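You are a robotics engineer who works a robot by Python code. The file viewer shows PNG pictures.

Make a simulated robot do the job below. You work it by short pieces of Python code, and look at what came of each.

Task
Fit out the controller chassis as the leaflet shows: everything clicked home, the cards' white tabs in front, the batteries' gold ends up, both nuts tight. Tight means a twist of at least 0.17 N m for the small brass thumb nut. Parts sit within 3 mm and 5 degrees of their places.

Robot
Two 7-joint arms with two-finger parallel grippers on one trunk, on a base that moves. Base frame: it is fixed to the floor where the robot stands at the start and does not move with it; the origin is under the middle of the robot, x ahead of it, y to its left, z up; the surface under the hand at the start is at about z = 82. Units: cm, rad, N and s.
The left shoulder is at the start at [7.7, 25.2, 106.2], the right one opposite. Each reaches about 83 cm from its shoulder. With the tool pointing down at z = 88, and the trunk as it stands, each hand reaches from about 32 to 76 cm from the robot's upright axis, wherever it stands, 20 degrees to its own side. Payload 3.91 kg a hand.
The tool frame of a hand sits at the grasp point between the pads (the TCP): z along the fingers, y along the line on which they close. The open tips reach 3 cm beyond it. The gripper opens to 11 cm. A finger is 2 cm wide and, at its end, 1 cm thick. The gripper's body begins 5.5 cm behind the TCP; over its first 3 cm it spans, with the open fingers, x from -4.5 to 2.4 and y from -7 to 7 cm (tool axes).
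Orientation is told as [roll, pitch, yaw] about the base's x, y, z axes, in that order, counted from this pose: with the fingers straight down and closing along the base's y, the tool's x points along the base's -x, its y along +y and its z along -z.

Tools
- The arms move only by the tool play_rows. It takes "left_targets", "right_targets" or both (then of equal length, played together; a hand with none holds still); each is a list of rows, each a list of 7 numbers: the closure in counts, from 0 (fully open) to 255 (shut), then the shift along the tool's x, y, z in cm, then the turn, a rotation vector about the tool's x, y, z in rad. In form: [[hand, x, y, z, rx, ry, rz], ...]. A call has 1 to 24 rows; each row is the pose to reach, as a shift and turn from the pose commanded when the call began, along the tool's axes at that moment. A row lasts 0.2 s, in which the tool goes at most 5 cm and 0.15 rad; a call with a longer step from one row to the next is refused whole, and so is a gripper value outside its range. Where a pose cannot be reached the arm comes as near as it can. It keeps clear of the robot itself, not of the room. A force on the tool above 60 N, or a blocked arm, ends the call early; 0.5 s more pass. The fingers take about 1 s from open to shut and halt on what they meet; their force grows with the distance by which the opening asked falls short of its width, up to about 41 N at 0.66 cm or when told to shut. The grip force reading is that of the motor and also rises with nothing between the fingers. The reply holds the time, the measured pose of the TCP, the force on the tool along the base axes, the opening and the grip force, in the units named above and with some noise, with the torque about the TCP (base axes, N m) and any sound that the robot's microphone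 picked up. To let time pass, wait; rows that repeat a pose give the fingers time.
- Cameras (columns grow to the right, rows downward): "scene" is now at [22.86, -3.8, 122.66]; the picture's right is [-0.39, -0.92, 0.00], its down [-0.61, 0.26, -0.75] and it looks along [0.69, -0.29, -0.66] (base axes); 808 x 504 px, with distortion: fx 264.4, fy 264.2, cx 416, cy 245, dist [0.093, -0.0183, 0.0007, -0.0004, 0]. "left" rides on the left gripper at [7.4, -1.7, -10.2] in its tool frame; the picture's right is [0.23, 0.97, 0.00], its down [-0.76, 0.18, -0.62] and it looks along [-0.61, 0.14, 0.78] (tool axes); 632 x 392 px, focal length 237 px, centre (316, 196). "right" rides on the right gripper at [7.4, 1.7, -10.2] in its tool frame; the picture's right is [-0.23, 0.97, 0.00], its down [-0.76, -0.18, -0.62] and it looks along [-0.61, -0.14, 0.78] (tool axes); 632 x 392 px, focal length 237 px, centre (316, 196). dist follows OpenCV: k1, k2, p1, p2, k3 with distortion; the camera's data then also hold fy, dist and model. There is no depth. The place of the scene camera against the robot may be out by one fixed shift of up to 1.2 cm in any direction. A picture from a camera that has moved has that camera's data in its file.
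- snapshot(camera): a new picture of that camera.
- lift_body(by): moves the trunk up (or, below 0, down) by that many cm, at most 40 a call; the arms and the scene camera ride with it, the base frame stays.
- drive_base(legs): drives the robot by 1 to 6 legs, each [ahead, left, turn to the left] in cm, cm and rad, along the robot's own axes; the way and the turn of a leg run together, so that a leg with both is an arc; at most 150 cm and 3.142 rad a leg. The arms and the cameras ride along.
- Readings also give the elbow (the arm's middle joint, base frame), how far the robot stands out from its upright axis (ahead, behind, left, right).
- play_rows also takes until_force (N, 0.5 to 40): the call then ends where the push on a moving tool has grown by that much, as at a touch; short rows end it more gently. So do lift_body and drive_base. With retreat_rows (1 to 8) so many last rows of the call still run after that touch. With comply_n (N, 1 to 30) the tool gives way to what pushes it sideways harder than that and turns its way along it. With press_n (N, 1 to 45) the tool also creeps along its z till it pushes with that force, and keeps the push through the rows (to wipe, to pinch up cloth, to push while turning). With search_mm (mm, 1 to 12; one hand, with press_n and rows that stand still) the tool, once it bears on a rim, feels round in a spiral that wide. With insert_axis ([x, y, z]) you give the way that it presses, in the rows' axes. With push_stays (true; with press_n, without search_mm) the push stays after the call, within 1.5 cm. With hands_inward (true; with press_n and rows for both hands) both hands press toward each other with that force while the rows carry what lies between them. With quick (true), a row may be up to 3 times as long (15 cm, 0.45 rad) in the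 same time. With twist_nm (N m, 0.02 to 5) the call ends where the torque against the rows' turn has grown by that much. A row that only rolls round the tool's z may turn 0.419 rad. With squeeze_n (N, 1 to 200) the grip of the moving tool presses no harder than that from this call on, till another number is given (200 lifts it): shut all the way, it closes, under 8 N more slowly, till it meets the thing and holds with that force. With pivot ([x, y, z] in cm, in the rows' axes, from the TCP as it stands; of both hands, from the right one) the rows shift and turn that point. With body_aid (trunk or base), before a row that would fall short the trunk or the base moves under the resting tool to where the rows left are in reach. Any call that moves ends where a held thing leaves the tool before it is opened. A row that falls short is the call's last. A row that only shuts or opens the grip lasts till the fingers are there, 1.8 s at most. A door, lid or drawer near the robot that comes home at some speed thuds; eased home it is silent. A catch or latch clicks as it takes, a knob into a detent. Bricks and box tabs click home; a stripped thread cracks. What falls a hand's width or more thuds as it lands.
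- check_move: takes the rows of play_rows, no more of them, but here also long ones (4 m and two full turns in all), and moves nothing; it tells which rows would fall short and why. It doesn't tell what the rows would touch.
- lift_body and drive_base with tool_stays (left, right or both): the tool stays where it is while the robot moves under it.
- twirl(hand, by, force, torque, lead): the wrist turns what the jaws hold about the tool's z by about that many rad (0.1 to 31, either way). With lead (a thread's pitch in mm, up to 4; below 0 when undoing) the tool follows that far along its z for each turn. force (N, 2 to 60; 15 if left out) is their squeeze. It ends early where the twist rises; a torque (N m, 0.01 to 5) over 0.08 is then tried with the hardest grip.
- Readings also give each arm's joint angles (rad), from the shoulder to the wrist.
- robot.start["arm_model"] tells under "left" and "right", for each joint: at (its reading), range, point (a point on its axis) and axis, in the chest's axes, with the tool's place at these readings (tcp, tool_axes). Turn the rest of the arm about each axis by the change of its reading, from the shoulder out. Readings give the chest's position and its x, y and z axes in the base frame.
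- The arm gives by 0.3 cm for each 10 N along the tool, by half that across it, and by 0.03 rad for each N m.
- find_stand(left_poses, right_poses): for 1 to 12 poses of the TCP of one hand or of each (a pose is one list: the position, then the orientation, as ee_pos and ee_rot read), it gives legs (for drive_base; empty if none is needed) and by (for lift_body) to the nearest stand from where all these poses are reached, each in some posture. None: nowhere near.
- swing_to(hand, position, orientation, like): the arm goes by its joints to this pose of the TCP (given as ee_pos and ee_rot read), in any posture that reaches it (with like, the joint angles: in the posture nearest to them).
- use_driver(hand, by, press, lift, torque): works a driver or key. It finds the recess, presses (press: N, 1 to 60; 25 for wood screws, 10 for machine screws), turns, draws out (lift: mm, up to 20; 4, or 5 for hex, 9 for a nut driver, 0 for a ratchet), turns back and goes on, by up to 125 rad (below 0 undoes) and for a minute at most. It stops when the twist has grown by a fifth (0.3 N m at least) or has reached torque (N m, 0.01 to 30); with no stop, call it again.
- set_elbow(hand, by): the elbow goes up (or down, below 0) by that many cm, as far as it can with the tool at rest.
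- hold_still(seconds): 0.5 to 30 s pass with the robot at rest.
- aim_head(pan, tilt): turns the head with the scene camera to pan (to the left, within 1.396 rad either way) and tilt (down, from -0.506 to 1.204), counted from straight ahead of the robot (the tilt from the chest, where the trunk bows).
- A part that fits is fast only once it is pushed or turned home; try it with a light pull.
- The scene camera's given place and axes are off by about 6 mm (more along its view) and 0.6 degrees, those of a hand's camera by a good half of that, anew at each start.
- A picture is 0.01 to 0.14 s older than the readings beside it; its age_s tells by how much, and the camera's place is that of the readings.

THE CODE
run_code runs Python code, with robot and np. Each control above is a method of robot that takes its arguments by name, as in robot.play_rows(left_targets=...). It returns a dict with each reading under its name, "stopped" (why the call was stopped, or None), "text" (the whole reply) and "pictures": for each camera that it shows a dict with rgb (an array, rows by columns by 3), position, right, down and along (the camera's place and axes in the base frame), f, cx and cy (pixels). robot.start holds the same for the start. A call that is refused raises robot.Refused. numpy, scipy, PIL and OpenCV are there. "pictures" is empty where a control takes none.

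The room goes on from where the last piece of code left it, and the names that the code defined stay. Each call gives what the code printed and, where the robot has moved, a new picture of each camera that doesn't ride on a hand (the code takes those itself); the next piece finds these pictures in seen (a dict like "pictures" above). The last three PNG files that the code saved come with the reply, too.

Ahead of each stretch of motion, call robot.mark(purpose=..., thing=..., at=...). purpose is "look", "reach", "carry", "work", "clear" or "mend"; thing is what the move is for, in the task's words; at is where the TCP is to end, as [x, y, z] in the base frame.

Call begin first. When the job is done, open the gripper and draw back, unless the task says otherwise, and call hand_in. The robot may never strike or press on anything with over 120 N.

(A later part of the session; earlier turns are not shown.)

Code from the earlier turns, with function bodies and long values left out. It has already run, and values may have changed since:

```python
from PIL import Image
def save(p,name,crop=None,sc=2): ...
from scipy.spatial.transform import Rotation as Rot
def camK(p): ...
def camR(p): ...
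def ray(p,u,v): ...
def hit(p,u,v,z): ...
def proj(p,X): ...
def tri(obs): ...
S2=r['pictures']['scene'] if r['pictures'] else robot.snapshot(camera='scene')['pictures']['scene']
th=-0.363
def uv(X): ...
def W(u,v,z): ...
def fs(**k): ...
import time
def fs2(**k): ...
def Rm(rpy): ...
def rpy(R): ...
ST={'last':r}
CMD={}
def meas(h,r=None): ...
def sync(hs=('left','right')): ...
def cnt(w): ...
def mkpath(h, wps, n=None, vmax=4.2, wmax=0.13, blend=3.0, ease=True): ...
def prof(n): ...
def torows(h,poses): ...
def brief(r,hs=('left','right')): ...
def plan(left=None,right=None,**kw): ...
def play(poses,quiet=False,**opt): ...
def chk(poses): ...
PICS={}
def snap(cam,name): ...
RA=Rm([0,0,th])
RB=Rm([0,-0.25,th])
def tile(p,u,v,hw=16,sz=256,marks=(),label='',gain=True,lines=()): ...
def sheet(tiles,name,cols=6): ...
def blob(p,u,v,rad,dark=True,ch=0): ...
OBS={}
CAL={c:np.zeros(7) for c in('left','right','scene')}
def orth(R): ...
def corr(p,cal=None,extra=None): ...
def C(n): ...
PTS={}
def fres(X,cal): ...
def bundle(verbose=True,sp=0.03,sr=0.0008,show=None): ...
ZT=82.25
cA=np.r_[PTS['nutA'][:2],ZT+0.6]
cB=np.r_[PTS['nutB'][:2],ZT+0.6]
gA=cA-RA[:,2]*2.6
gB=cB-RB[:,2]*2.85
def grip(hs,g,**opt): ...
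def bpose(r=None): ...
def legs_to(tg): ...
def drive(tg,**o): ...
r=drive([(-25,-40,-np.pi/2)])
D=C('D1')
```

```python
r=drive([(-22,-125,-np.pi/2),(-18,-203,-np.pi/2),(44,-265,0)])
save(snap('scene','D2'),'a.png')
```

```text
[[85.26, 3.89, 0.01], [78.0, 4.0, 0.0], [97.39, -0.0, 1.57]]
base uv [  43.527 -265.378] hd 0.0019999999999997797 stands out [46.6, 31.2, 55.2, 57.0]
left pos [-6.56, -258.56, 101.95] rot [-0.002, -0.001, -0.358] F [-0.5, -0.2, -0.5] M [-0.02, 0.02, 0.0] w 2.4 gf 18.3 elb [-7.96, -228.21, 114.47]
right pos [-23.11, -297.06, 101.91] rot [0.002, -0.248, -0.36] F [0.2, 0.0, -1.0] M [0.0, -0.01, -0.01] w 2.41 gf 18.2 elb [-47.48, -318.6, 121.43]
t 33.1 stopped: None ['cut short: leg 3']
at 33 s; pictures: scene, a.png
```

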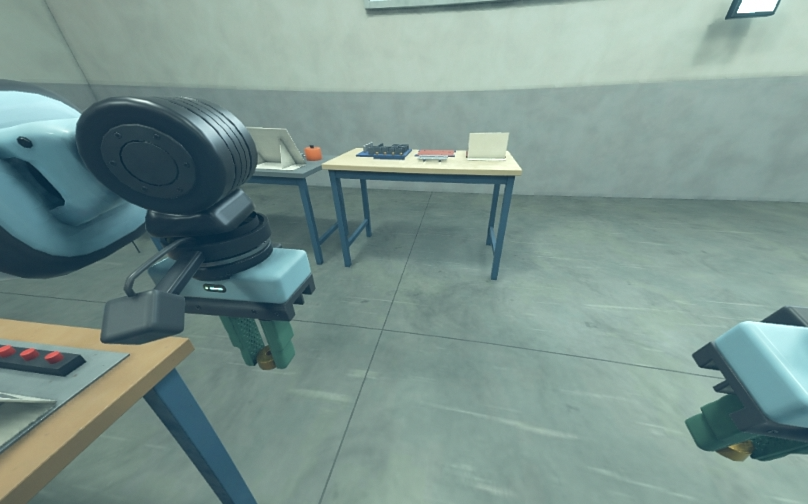

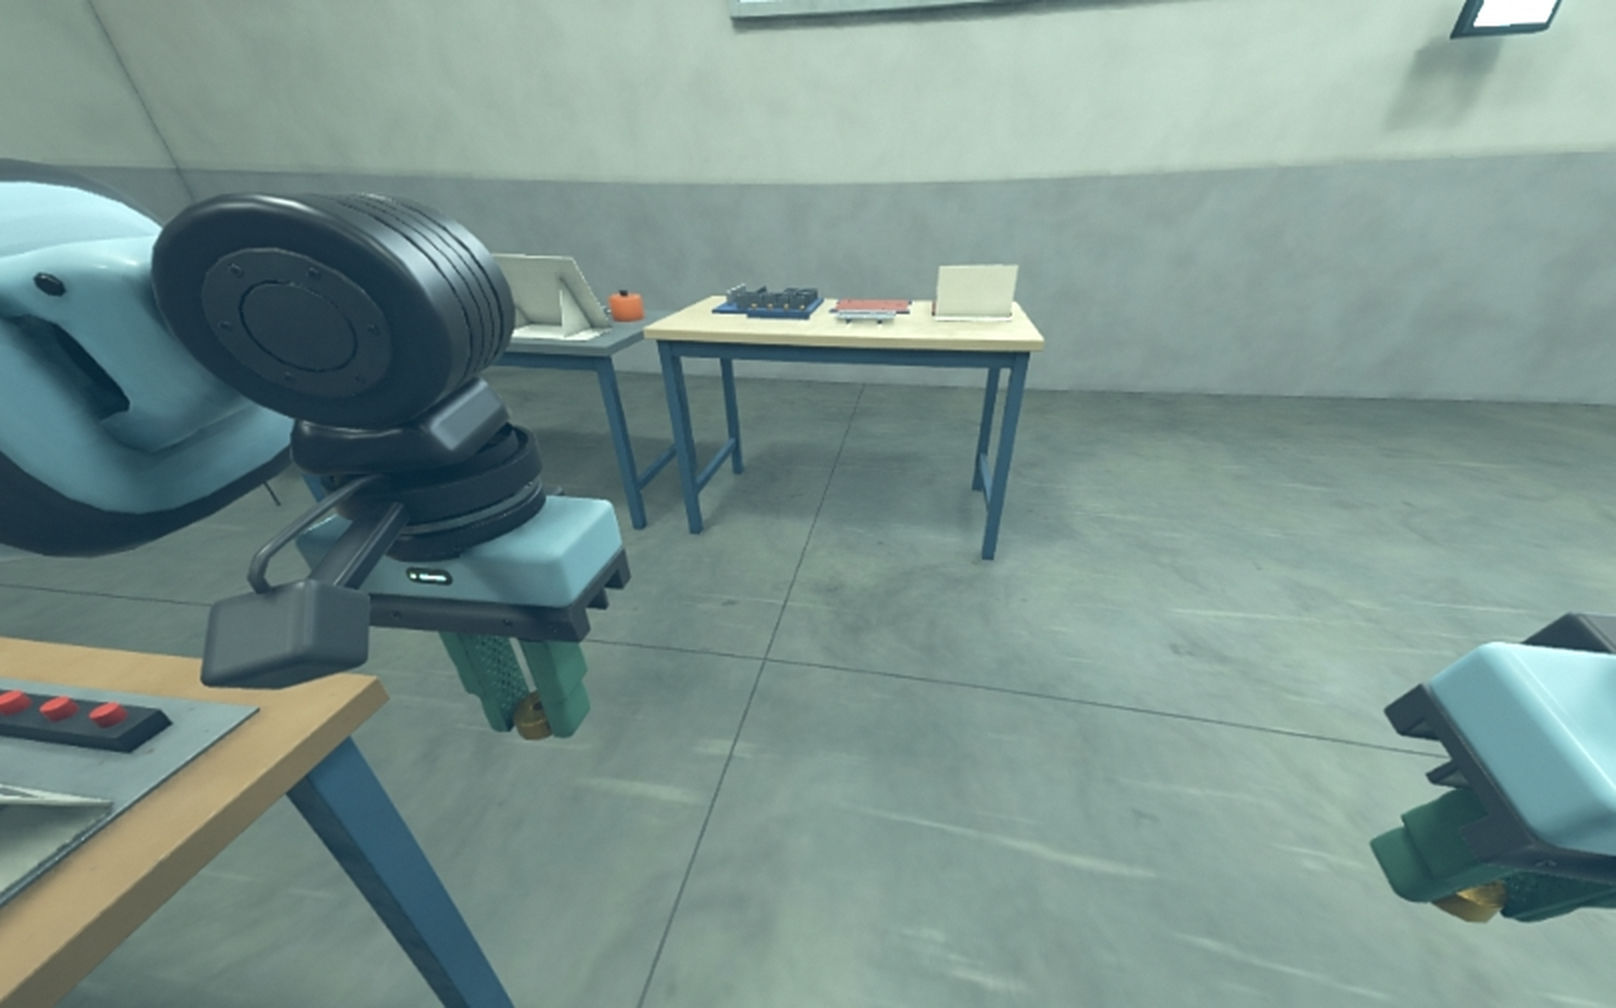

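```python
D=C('D2')
for n,(u,v,z) in dict(leg1=(347,266,0),leg2=(494,279,0),leg3=(319,263,0),corner=(192,343,80),cord=(140,252,0)).items(): print(n,uv(hit(D,u,v,z)))
r=drive([(108,-265,0),(172,-201,np.pi/2),(172,-110,np.pi/2),(172,-25,np.pi/2),(155,-3,np.pi)])
ST['last']=robot.aim_head(pan=0.0,tilt=0.62)
save(snap('scene','F0'),'a.png')
```

```text
leg1 [ 245.654 -175.644    0.   ]
leg2 [ 244.4   -296.838   -0.   ]
leg3 [ 246.955 -150.172    0.   ]
corner [ 100.648 -211.599   80.   ]
cord [244.114  11.091   0.   ]
[[64.47, 0.31, -0.0], [100.53, 0.0, 1.57], [91.0, -0.0, 0.0], [85.0, -0.0, 0.0], [30.63, -3.93, 1.57]]
base uv [153.073  -2.585] hd -3.1251853071795868 stands out [46.6, 31.1, 55.2, 57.0]
left pos [95.64, -62.24, 102.04] rot [-0.002, 0.001, 2.796] F [-0.6, -0.8, -0.3] M [-0.04, -0.01, -0.04] w 2.4 gf 18.1 elb [97.4, -92.34, 114.43]
right pos [111.58, -23.49, 101.9] rot [0.002, -0.248, 2.795] F [0.1, 0.4, 0.1] M [-0.04, 0.02, 0.01] w 2.41 gf 18.1 elb [135.8, -1.31, 121.46]
t 54.0 stopped: None ['cut short: leg 2, 5']
at 55 s; pictures: scene, a.png
```

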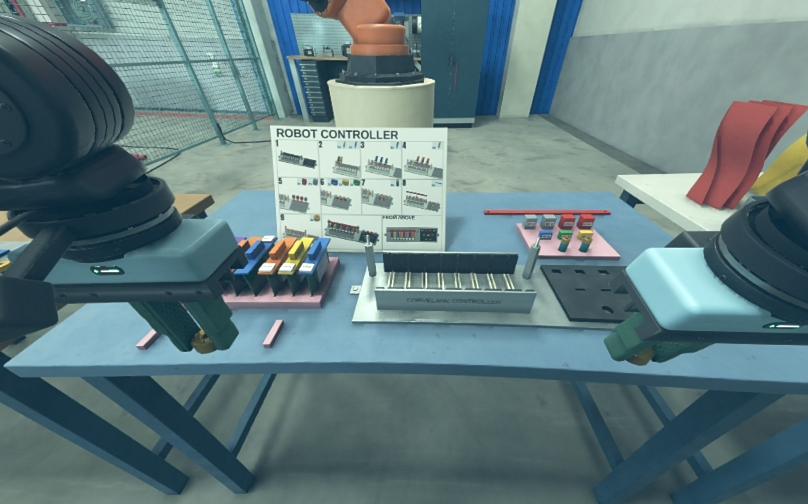

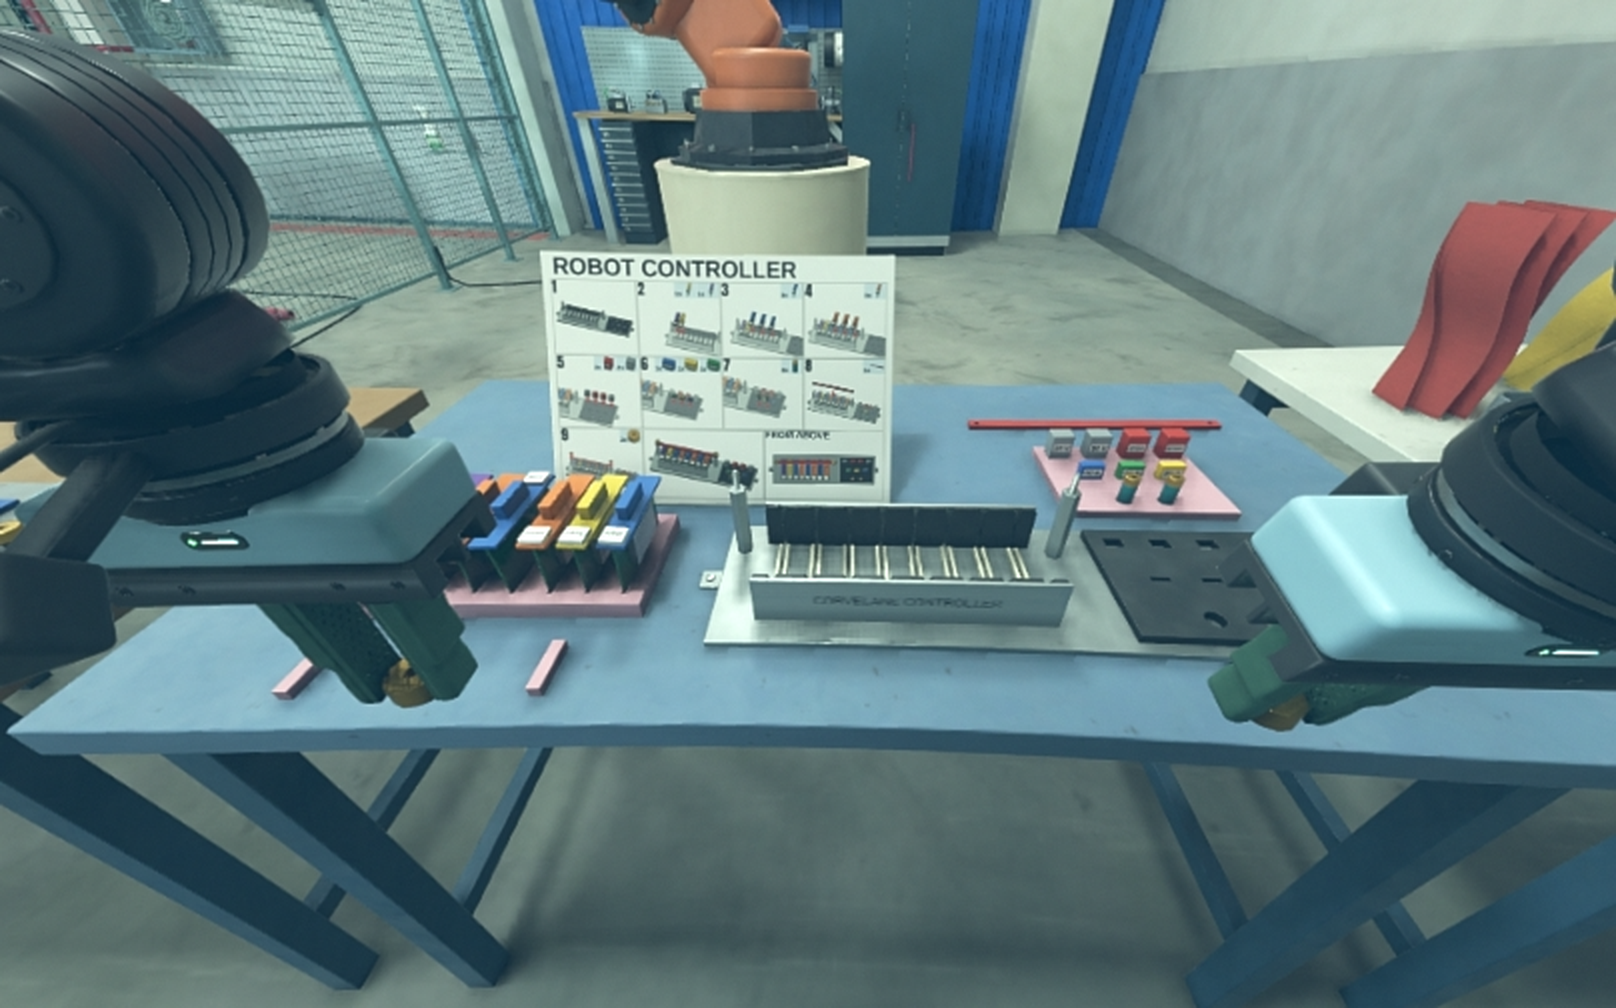

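```python
def avg(cam,name,n=8):
    p=snap(cam,name); A=[np.asarray(p['rgb']).astype(float)]+[np.asarray(robot.snapshot(camera=cam)['pictures'][cam]['rgb']).astype(float) for i in range(n-1)]
    print('frame diff',np.abs(A[0]-A[-1]).mean()); p['rgb']=np.mean(A,0).round().astype(np.uint8); return p
p=avg('scene','F0',4)
save(p,'a.png',(262,118,458,262),8)
save(p,'b.png',(130,190,660,360),3.2)
sheet([Image.fromarray(snap('left','L4')['rgb']).resize((948,588)).crop((0,0,948,948)),Image.fromarray(snap('right','R4')['rgb']).resize((948,588)).crop((0,0,948,948))],'c.png',2)
```

```text
frame diff 0.8677387828068521
at 55 s; pictures: a.png, b.png, c.png
```

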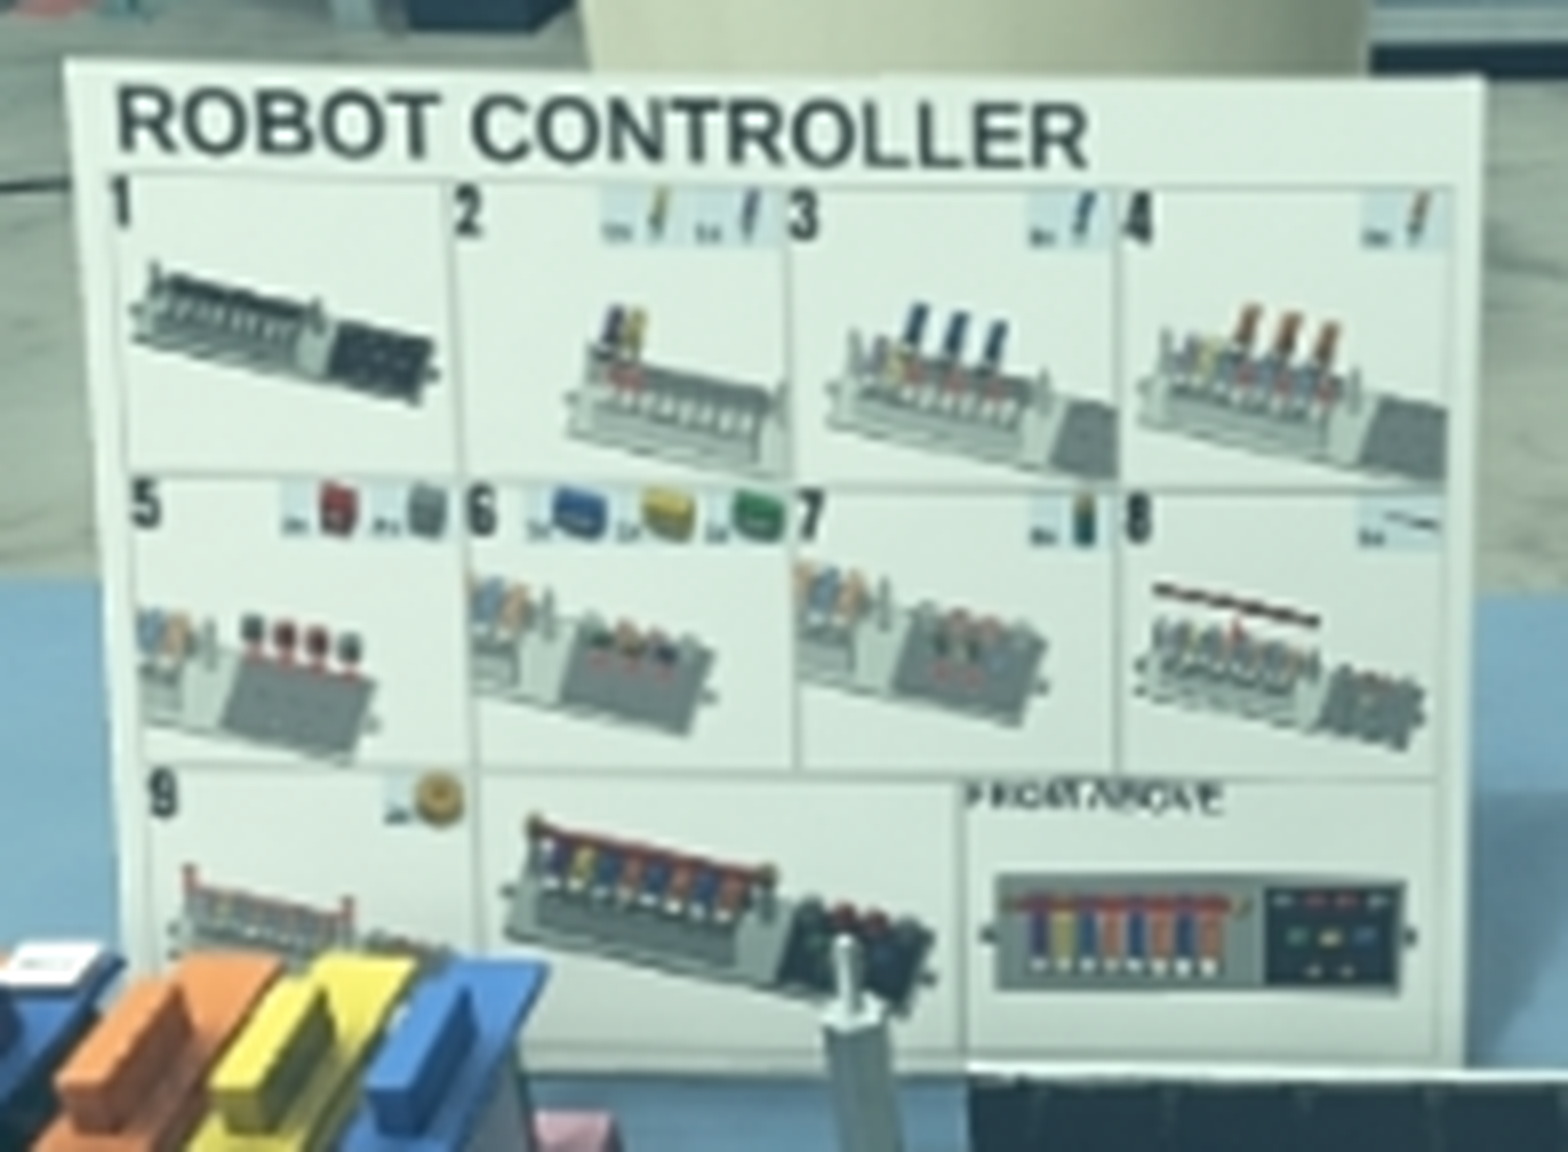

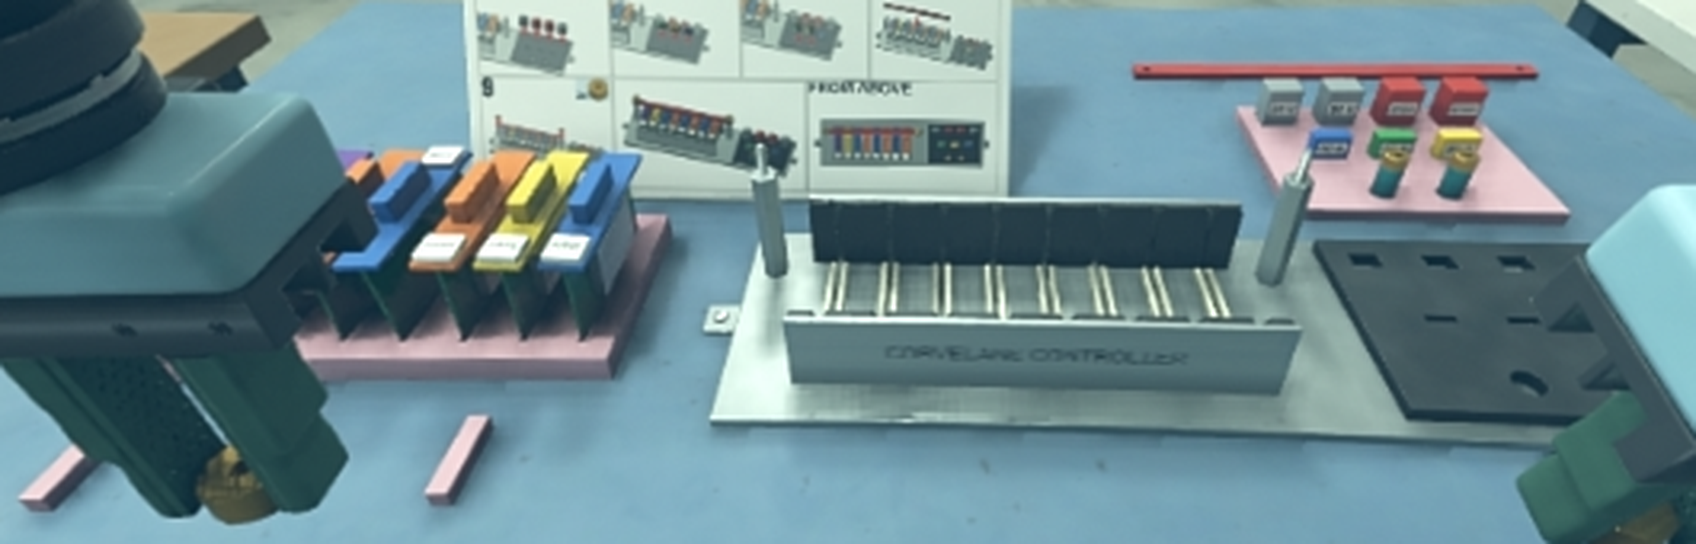

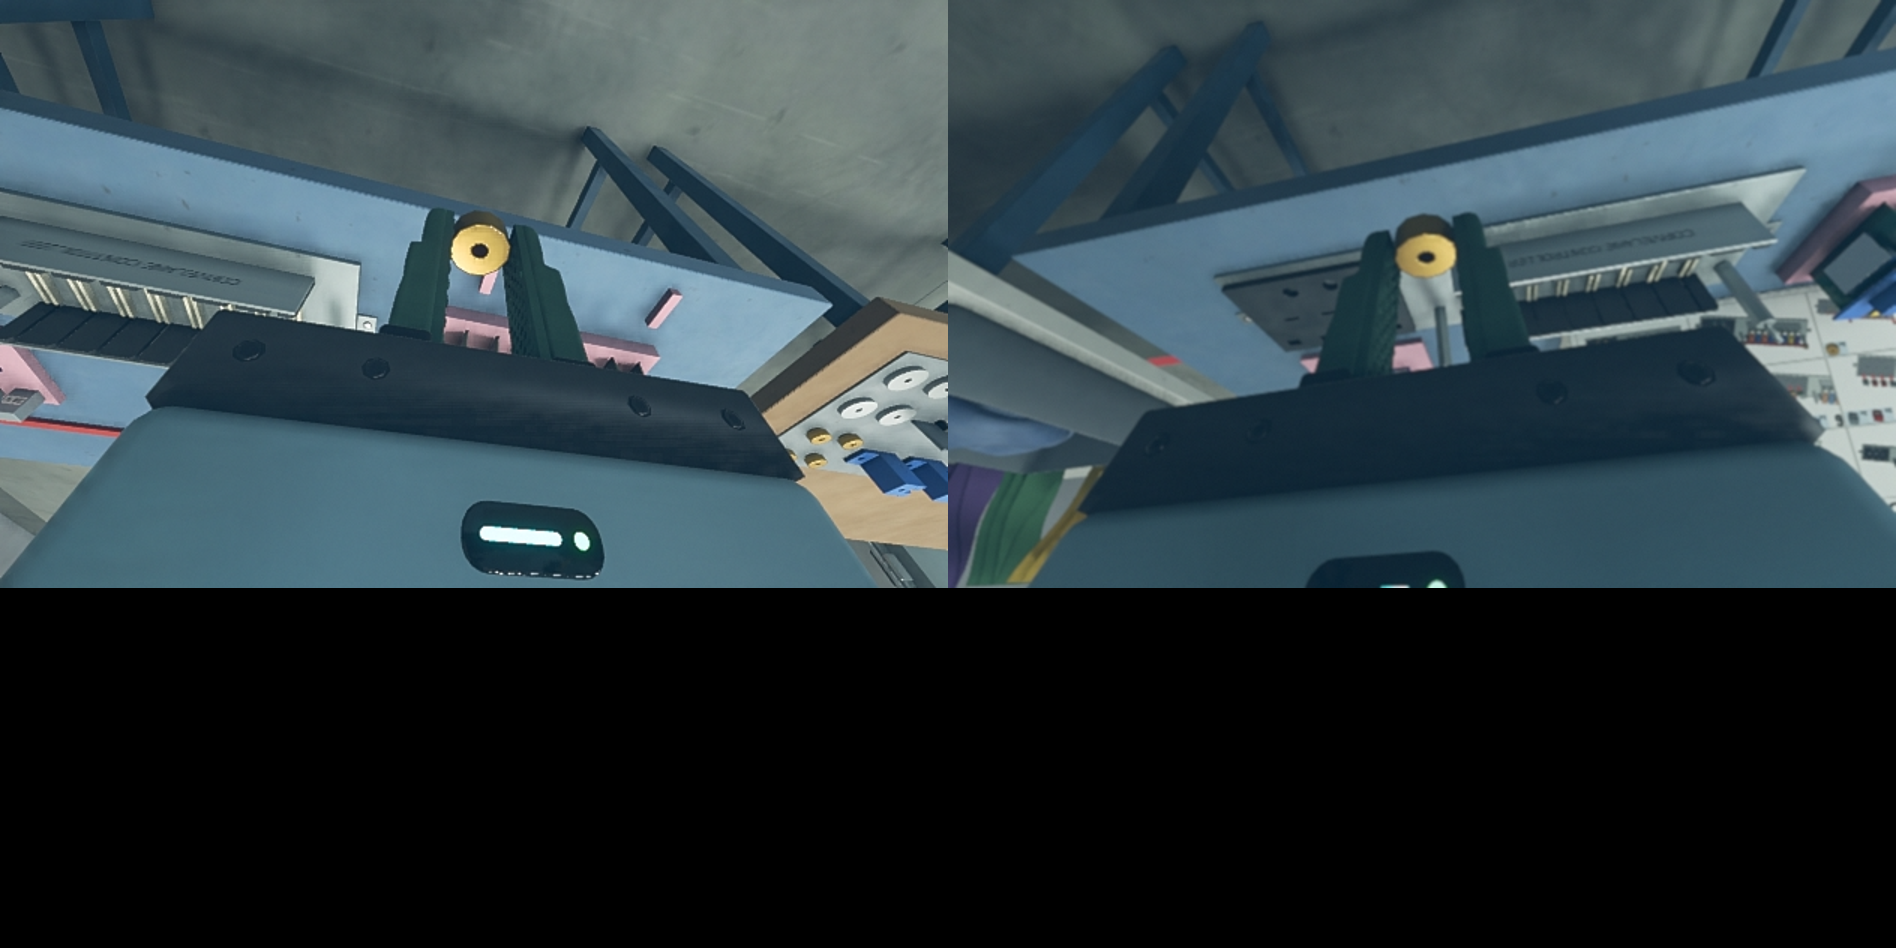

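```python
F=C('F0')
print('bar holes predicted',proj(F,[PTS['barR'],PTS['barL']]))
T=[]
for n,(u,v) in [('F0',(488,212)),('F0',(606,212)),('F0',(352,322)),('L4',(240,175)),('R4',(571,112)),('F0',(355,289)),('L4',(245,216)),('F0',(321,303)),('F0',(264,345)),('L4',(323,193)),('L4',(448,193)),('L4',(437,215)),('F0',(138,346)),('F0',(4,366)),('L4',(553,203)),('F0',(375,291)),('L4',(209,185)),('R4',(552,158))]:
    T.append(tile(PICS[n],u,v,label=n))
sheet(T,'a.png')
for n,(u,v,z) in dict(edge1=(4,366,82.25),edge2=(400,364,82.25),edge3=(750,375,82.25),chFL=(352,321,83),foamFR=(321,303,84),foamBR=(339,257,84),pink=(266,345,83)).items(): print(n,uv(hit(F,u,v,z)))
```

```text
bar holes predicted [[488.463 209.78 ]
 [603.924 209.72 ]]
edge1 [104.488 -67.3    82.25 ]
edge2 [105.329  -6.504  82.25 ]
edge3 [104.892  45.73   82.25 ]
chFL [ 97.557 -15.912  83.   ]
foamFR [ 94.09 -22.49  84.  ]
foamBR [ 79.815 -22.696  84.   ]
pink [102.256 -29.177  83.   ]
at 55 s; pictures: a.png
```

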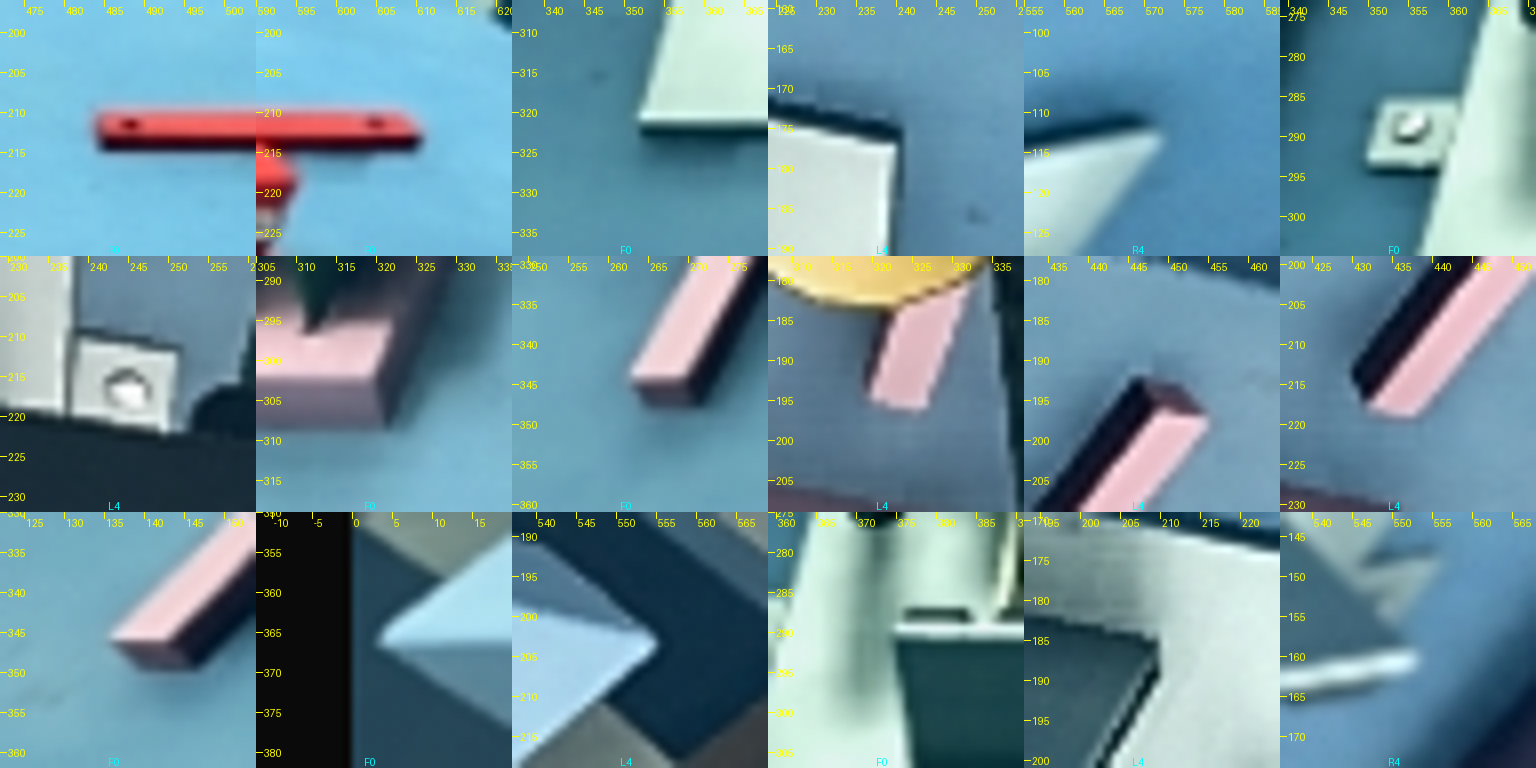

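```python
OBS['barR']['F0']=(487.3,211.5); OBS['barL']['F0']=(605,211.3)
OBS['chFL']=dict(F0=(351.7,321.3),L4=(239.3,177),R4=(571.5,113))
OBS['screwL']=dict(F0=(355.3,288.8),L4=(245,216.5))
OBS['pk1']=dict(F0=(135.5,346),L4=(455,198)); OBS['pk2']=dict(F0=(143,346),L4=(448.3,196))
OBS['tabFL']=dict(F0=(3.3,366.5),L4=(554.3,203.5))
OBS['cageFL']=dict(F0=(374.7,290.5),R4=(552.5,160.5))
OBS['nutA']['L2']=(320.5,167.2); OBS['nutB']['R2']=blob(PICS['R2'],319,170.5,8)
t0=time.time(); bundle(); print(time.time()-t0)
F=C('F0')
for n,(u,v,z) in dict(edge2=(400,364,82.25),edge3=(750,375,82.25),chF=(560,327,PTS['chFL'][2])).items(): print(n,uv(hit(F,u,v,z)))
print('right post top',uv(tri([(F,539.3,238),(C('S0'),342,168.5)])[0]))
```

```text
left [-0.2607, 0.1337, -0.23, -0.0071, -0.0011, 0.0039, -0.0017] sd [0.035, 0.049, 0.103, 0.002, 0.002, 0.001, 0.003]
right [-0.0804, -0.1095, 0.2495, 0.0029, -0.0048, -0.0021, 0.0026] sd [0.028, 0.052, 0.105, 0.002, 0.002, 0.001, 0.003]
scene [2.2364, 0.3973, -0.5963, -0.0084, -0.0012, 0.0085, 0.0006] sd [0.29, 0.372, 0.371, 0.004, 0.002, 0.001, 0.004]
shift [ 1.286  2.144 -0.17 ] cost 58.78482680968605
nutA [49.934  1.877 83.455] uv [46.014 19.485 83.455] sd [0.06 0.03 0.09]
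nutB [ 47.669 -19.702  83.451] uv [51.558 -1.491 83.451] sd [0.06 0.04 0.09]
barR [56.937 -2.043 82.689] uv [53.953 18.307 82.689] sd [0.07 0.04 0.1 ]
barL [69.647 29.874 82.687] uv [54.501 52.658 82.687] sd [0.11 0.1  0.1 ]
standNL [ 53.464 -16.613  82.203] uv [55.879  3.454 82.203] sd [0.07 0.05 0.1 ]
standNR [ 38.104 -55.85   82.212] uv [ 55.452 -38.681  82.212] sd [0.09 0.13 0.1 ]
chFL [ 84.494 -48.74   82.497] uv [ 96.295 -15.562  82.497] sd [0.1  0.06 0.14]
screwL [ 75.97  -46.828  82.205] uv [ 87.647 -16.801  82.205] sd [0.24 0.11 0.27]
pk1 [ 76.836 -82.007  83.085] uv [100.949 -49.38   83.085] sd [0.58 0.44 0.62]
pk2 [ 77.742 -80.581  83.51 ] uv [101.289 -47.725  83.51 ] sd [0.52 0.38 0.56]
tabFL [  70.549 -102.14    79.984] uv [102.22  -70.434  79.984] sd [1.5  1.72 1.41]
cageFL [ 83.669 -43.743  88.029] uv [ 93.749 -11.183  88.029] sd [0.18 0.09 0.16]
fing [0.986 0.114 2.994] uv [0.881 0.457 2.994] sd [0.01 0.03 0.06]
12.531686782836914
edge2 [104.495  -6.1    82.25 ]
edge3 [104.105  46.092  82.25 ]
chF [96.951 22.338 82.497]
right post top [84.265 20.523 93.211]
at 55 s; pictures: none, as the robot has not moved
```

```python
del OBS['barR']['F0'],OBS['barL']['F0']
CAL['scene'][:3]=0; CAL['shift'][:]=0
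bundle()
F=C('F0')
for n,(u,v,z) in dict(edge2=(400,364,82.25),edge3=(750,375,82.25),chF=(560,327,PTS['chFL'][2]),barR=(487.3,211.5,82.7),barL=(605,211.3,82.7)).items(): print(n,uv(hit(F,u,v,z)))
for n,(u,v) in dict(a=(150,102),b=(400,160)).items(): print(uv(hit(C('L4'),u,v,82.25)))
```

```text
left [-0.239, 0.1732, -0.3288, -0.0048, -0.0023, 0.0041, 0.0021] sd [0.037, 0.052, 0.113, 0.002, 0.002, 0.001, 0.003]
right [-0.0732, -0.0838, 0.1987, 0.0039, -0.0053, -0.0021, 0.0007] sd [0.03, 0.054, 0.108, 0.002, 0.002, 0.001, 0.003]
scene [1.8495, 0.3357, -0.476, -0.0115, 0.0026, 0.0078, -0.0012] sd [0.339, 0.382, 0.366, 0.006, 0.002, 0.002, 0.005]
shift [ 1.257  1.954 -0.103] cost 55.08022015724033
nutA [49.88   1.879 83.533] uv [45.963 19.468 83.533] sd [0.07 0.03 0.1 ]
nutB [ 47.605 -19.667  83.528] uv [51.486 -1.482 83.528] sd [0.07 0.05 0.1 ]
barR [56.823 -2.038 82.808] uv [53.844 18.271 82.808] sd [0.09 0.04 0.11]
barL [69.397 29.605 82.808] uv [54.363 52.317 82.808] sd [0.14 0.14 0.12]
standNL [ 53.406 -16.598  82.243] uv [55.819  3.447 82.243] sd [0.07 0.06 0.1 ]
standNR [ 38.017 -55.906  82.252] uv [ 55.391 -38.764  82.252] sd [0.1  0.14 0.1 ]
chFL [ 84.604 -48.766  82.558] uv [ 96.407 -15.547  82.558] sd [0.11 0.07 0.14]
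screwL [ 76.052 -46.825  82.177] uv [ 87.723 -16.769  82.177] sd [0.24 0.12 0.27]
pk1 [ 76.912 -81.908  83.087] uv [100.984 -49.261  83.087] sd [0.57 0.43 0.61]
pk2 [ 77.818 -80.487  83.518] uv [101.326 -47.61   83.518] sd [0.52 0.38 0.56]
tabFL [  70.942 -101.582   80.264] uv [102.389 -69.772  80.264] sd [1.52 1.75 1.44]
cageFL [ 83.781 -43.77   88.086] uv [ 93.864 -11.168  88.086] sd [0.2  0.09 0.16]
fing [0.99  0.135 2.994] uv [0.877 0.478 2.994] sd [0.01 0.03 0.06]
edge2 [104.572  -6.119  82.25 ]
edge3 [104.23   46.256  82.25 ]
chF [97.105 22.345 82.558]
barR [54.561 18.162 82.7  ]
barL [54.898 52.698 82.7  ]
[104.809  -4.14   82.25 ]
[104.745 -38.02   82.25 ]
at 55 s; pictures: none, as the robot has not moved
```

```python
def corr(p,cal=None,extra=None):
    cal=cal or CAL; c=cal[p['cam']]; Rc=orth(camR(p)); q=dict(p)
    pos=np.array(p['position'],float)+Rc.T@c[:3]
    if p['cam']=='scene': pos=pos+cal['shift']
    Rn=(Rc.T@Rot.from_rotvec(c[3:6]).as_matrix())
    if extra is not None: pos=pos+extra[:3]; Rn=Rot.from_rotvec(extra[3:]).as_matrix()@Rn
    q['position']=pos; q['right'],q['down'],q['along']=Rn.T; q['f']=p['f']*(1+c[6]); q['fy']=p.get('fy',p['f'])*(1+c[6]); return q
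CAL['scene'][:3]=0; CAL['shift'][:]=0
bundle()
F=C('F0')
for n,(u,v,z) in dict(edge2=(400,364,82.25),edge3=(750,375,82.25),chF=(560,327,PTS['chFL'][2]),barR=(487.3,211.5,82.7),barL=(605,211.3,82.7)).items(): print(n,uv(hit(F,u,v,z)))
for n in('S0','S4','F0'): print({k:v for k,v in PICS[n].items() if k in('position','right','down','along','age_s')},PICS[n]['state']['chest position'],PICS[n]['state']['robot x, y, heading'],PICS[n]['state']['head pan, tilt'])
```

```text
left [-0.2486, 0.1375, -0.2867, -0.0069, -0.0018, 0.004, -0.0008] sd [0.036, 0.052, 0.11, 0.002, 0.002, 0.001, 0.003]
right [-0.0727, -0.1004, 0.1993, 0.0032, -0.0055, -0.0016, 0.0022] sd [0.03, 0.054, 0.108, 0.002, 0.002, 0.001, 0.004]
scene [-0.0098, -0.0066, 0.1492, -0.0065, -0.0006, 0.0084, -0.0003] sd [0.135, 0.332, 0.299, 0.005, 0.002, 0.002, 0.005]
shift [-0.365  0.433 -0.095] cost 34.90626585450809
nutA [49.891  1.889 83.497] uv [45.969 19.481 83.497] sd [0.07 0.03 0.1 ]
nutB [ 47.626 -19.681  83.495] uv [51.511 -1.487 83.495] sd [0.07 0.05 0.1 ]
barR [56.873 -2.037 82.765] uv [53.89  18.29  82.765] sd [0.09 0.04 0.11]
barL [69.515 29.788 82.765] uv [54.407 52.53  82.765] sd [0.15 0.14 0.11]
standNL [ 53.426 -16.606  82.233] uv [55.841  3.447 82.233] sd [0.07 0.06 0.1 ]
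standNR [ 38.032 -55.852  82.242] uv [ 55.386 -38.708  82.242] sd [0.1  0.14 0.1 ]
chFL [ 84.543 -48.681  82.568] uv [ 96.32  -15.489  82.568] sd [0.11 0.07 0.14]
screwL [ 75.837 -46.685  82.074] uv [ 87.472 -16.714  82.074] sd [0.24 0.12 0.27]
pk1 [ 76.46  -82.203  82.702] uv [100.667 -49.697  82.702] sd [0.56 0.42 0.59]
pk2 [ 77.377 -80.76   83.132] uv [101.012 -48.022  83.132] sd [0.51 0.37 0.55]
tabFL [  70.499 -102.095   79.943] uv [102.157 -70.409  79.943] sd [1.51 1.74 1.42]
cageFL [ 83.867 -43.631  88.191] uv [ 93.894 -11.008  88.191] sd [0.19 0.09 0.16]
fing [0.99  0.132 3.   ] uv [0.878 0.475 3.   ] sd [0.01 0.03 0.06]
edge2 [104.382  -5.899  82.25 ]
edge3 [104.003  46.359  82.25 ]
chF [96.881 22.54  82.568]
barR [53.948 18.378 82.7  ]
barL [54.369 52.966 82.7  ]
{'position': array([ 22.86,  -3.8 , 122.66]), 'right': array([-0.39 , -0.921,  0.   ]), 'down': array([-0.607,  0.257, -0.752]), 'along': array([ 0.693, -0.293, -0.659]), 'age_s': 0.093} [6.05, -0.06, 107.28] [-0.16, -0.04, -0.003] [-0.4, 0.719]
{'position': array([ 23.54,  -2.97, 123.28]), 'right': array([-0.295, -0.956,  0.   ]), 'down': array([-0.577,  0.178, -0.797]), 'along': array([ 0.762, -0.235, -0.603]), 'age_s': 0.097} [6.0, 0.05, 107.15] [-0.16, -0.04, -0.003] [-0.3, 0.648]
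{'position': array([119.56, -48.51, 123.75]), 'right': array([0.336, 0.942, 0.   ]), 'down': array([ 0.548, -0.196, -0.813]), 'along': array([-0.766,  0.274, -0.582]), 'age_s': 0.099} [136.59, -54.61, 107.32] [142.17, -56.77, 2.795] [0.002, 0.621]
at 55 s; pictures: none, as the robot has not moved
```

```python
YF=th+np.pi-0.012
RLn=Rm([0.002,-0.003,YF]); RRn=Rm([0.001,-0.248,YF])
pL=W(100.4,-19,85.58); pR=W(101.1,19,85.56)
pl=plan(left=[(pL+[0,0,4],RLn,255),(pL+[0,0,0.8],RLn,255)],right=[(pR+[0,0,4],RRn,255),(pR+[0,0,0.8],RRn,255)])
for h,p_,R_ in(('left',pL,RLn),('right',pR,RRn)): pl[h]+= [(p_+[0,0,0.2],R_,255),(p_,R_,255)]
chk(pl)
robot.mark(purpose='carry',thing='brass thumb nuts',at=list(pL))
r=play(pl)
snap('left','L5');snap('right','R5')
robot.mark(purpose='clear',thing='brass thumb nuts',at=list(pL))
r=grip(['left','right'],cnt(4.0))
save(snap('left','L6'),'l.png',sc=1.5);save(snap('right','R6'),'r.png',sc=1.5); save(snap('scene','F1'),'a.png',(100,110,700,400),3)
```

```text
9 rows; every row is in reach
left pos [87.01, -53.3, 85.6] rot [0.003, -0.003, 2.769] F [-0.7, -1.1, -0.5] M [0.03, 0.0, 0.01] w 2.4 gf 17.8 elb [93.61, -83.44, 106.94]
right pos [101.25, -18.02, 85.55] rot [-0.001, -0.245, 2.769] F [0.6, -0.2, -0.4] M [0.01, 0.0, 0.01] w 2.41 gf 18.4 elb [128.45, -1.74, 114.1]
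t 57.1 stopped: None ["left joints allow a turn about the tool's z of: [4.014, -1.92]", "right joints allow a turn about the tool's z of: [1.745, -4.189]"]
left pos [87.01, -53.31, 85.6] rot [0.003, -0.003, 2.769] F [0.5, 0.2, -0.1] M [0.0, 0.01, 0.03] w 3.99 gf 0.1 elb [93.61, -83.44, 106.94]
right pos [101.25, -18.02, 85.55] rot [-0.001, -0.245, 2.769] F [-0.7, 1.1, -0.8] M [-0.01, 0.02, 0.0] w 3.98 gf 0.0 elb [128.45, -1.74, 114.1]
t 57.7 stopped: None ["left joints allow a turn about the tool's z of: [4.014, -1.92]", "right joints allow a turn about the tool's z of: [1.745, -4.189]"]
at 58 s; pictures: scene, l.png, r.png, a.png
```

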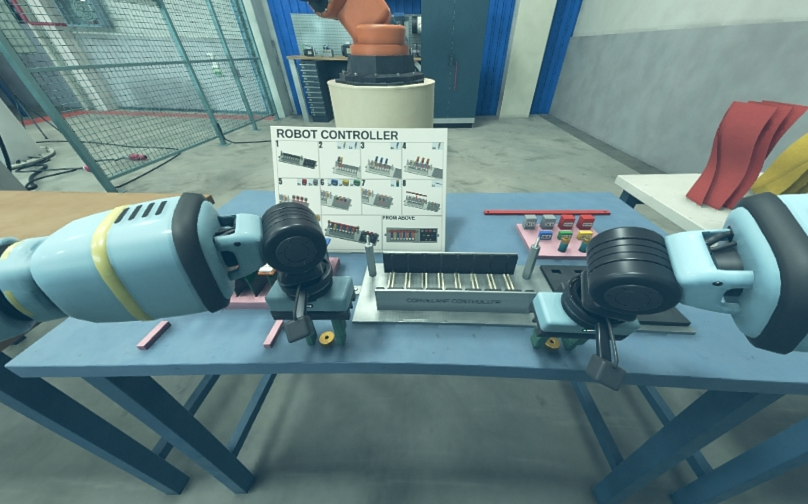

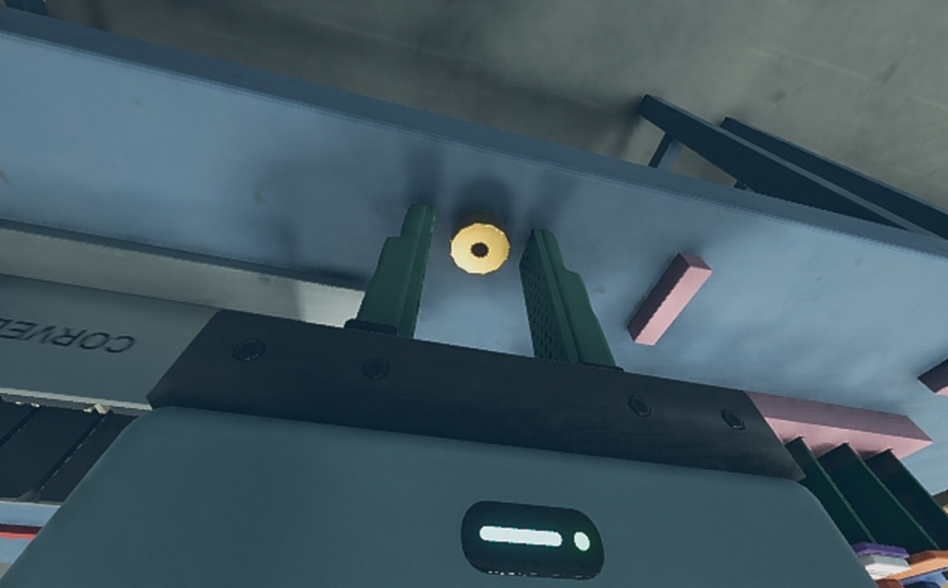

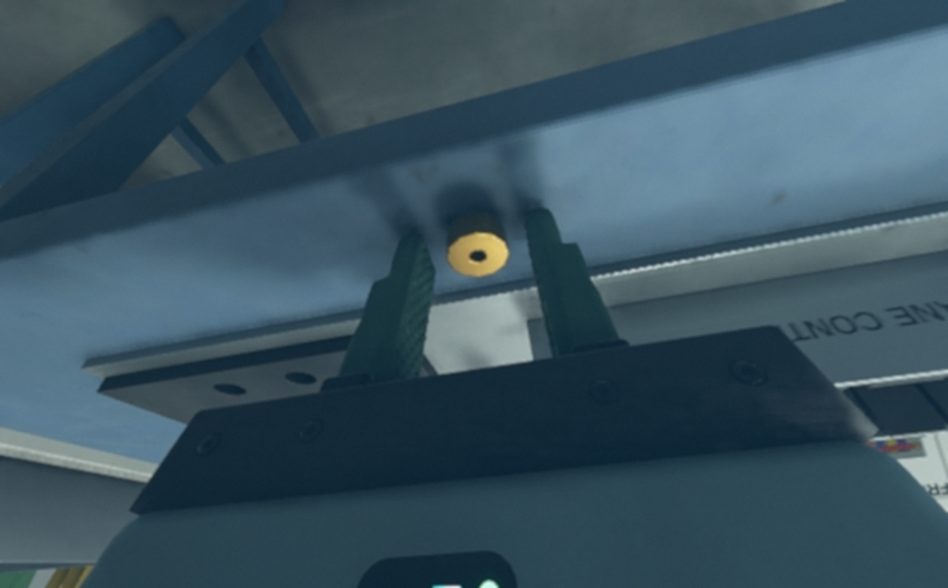

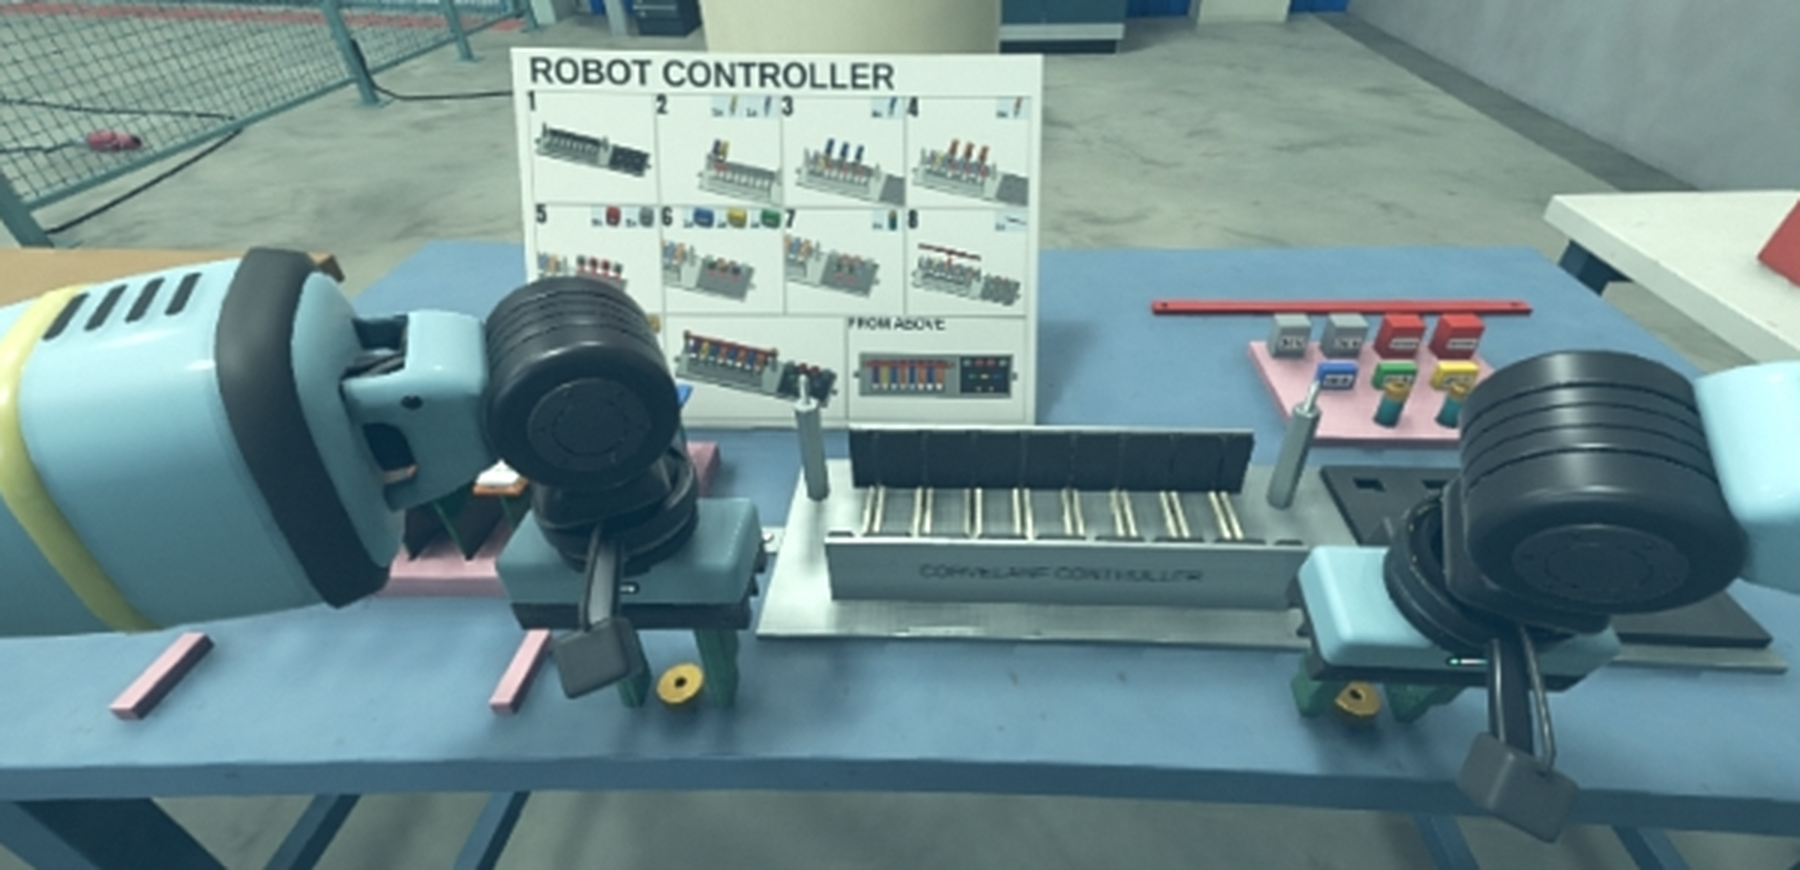

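```python
RF=Rm([0,0,YF])
P,h=bpose(); d=W(131,5,0)-P
tL=W(90,-41,104); tR=W(91,37,104)
pl=plan(left=[(CMD['left'][0]+[0,0,6],RF,cnt(4)),(tL-d,RF,cnt(3.2))],right=[(CMD['right'][0]+[0,0,6],RRn,cnt(4)),(tR-d,RF,cnt(4))])
chk(pl)
robot.mark(purpose='reach',thing='purple card',at=list(tL))
r=play(pl)
snap('scene','F2');snap('left','L7');snap('right','R7')
r=drive([(131,5,np.pi-0.012)])
save(avg('left','L8',3),'l.png');save(avg('right','R8',3),'r.png'); save(avg('scene','F3',3),'a.png')
```

```text
11 rows; every row is in reach
left pos [87.57, -85.07, 104.08] rot [-0.005, -0.005, 2.769] F [0.4, -0.7, 0.1] M [-0.02, 0.0, -0.01] w 3.27 gf 0.0 elb [107.68, -105.13, 109.92]
right pos [116.31, -12.57, 104.03] rot [-0.001, -0.003, 2.765] F [-0.1, 0.4, -0.7] M [0.0, 0.02, -0.01] w 3.98 gf 0.0 elb [143.1, 1.19, 117.47]
t 60.4 stopped: None ["left joints allow a turn about the tool's z of: [3.491, -2.443]", "right joints allow a turn about the tool's z of: [2.094, -4.014]"]
[[22.05, -7.64, -0.03]]
base uv [130.946   4.949] hd 3.135 stands out [47.0, 31.1, 63.8, 62.2]
left pos [68.98, -68.75, 104.01] rot [0.003, -0.001, 2.739] F [-0.8, 0.4, 0.1] M [0.01, 0.02, 0.0] w 3.27 gf 0.2 elb [88.2, -89.12, 109.92]
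right pos [99.63, 2.94, 104.01] rot [-0.004, -0.001, 2.737] F [0.3, -0.6, -0.7] M [0.01, 0.01, -0.02] w 3.98 gf 0.0 elb [126.75, 16.21, 117.2]
t 62.5 stopped: None []
frame diff 1.9247892986308448
frame diff 1.4253826530612246
frame diff 0.8664307651003196
at 62 s; pictures: scene, l.png, r.png, a.png
```

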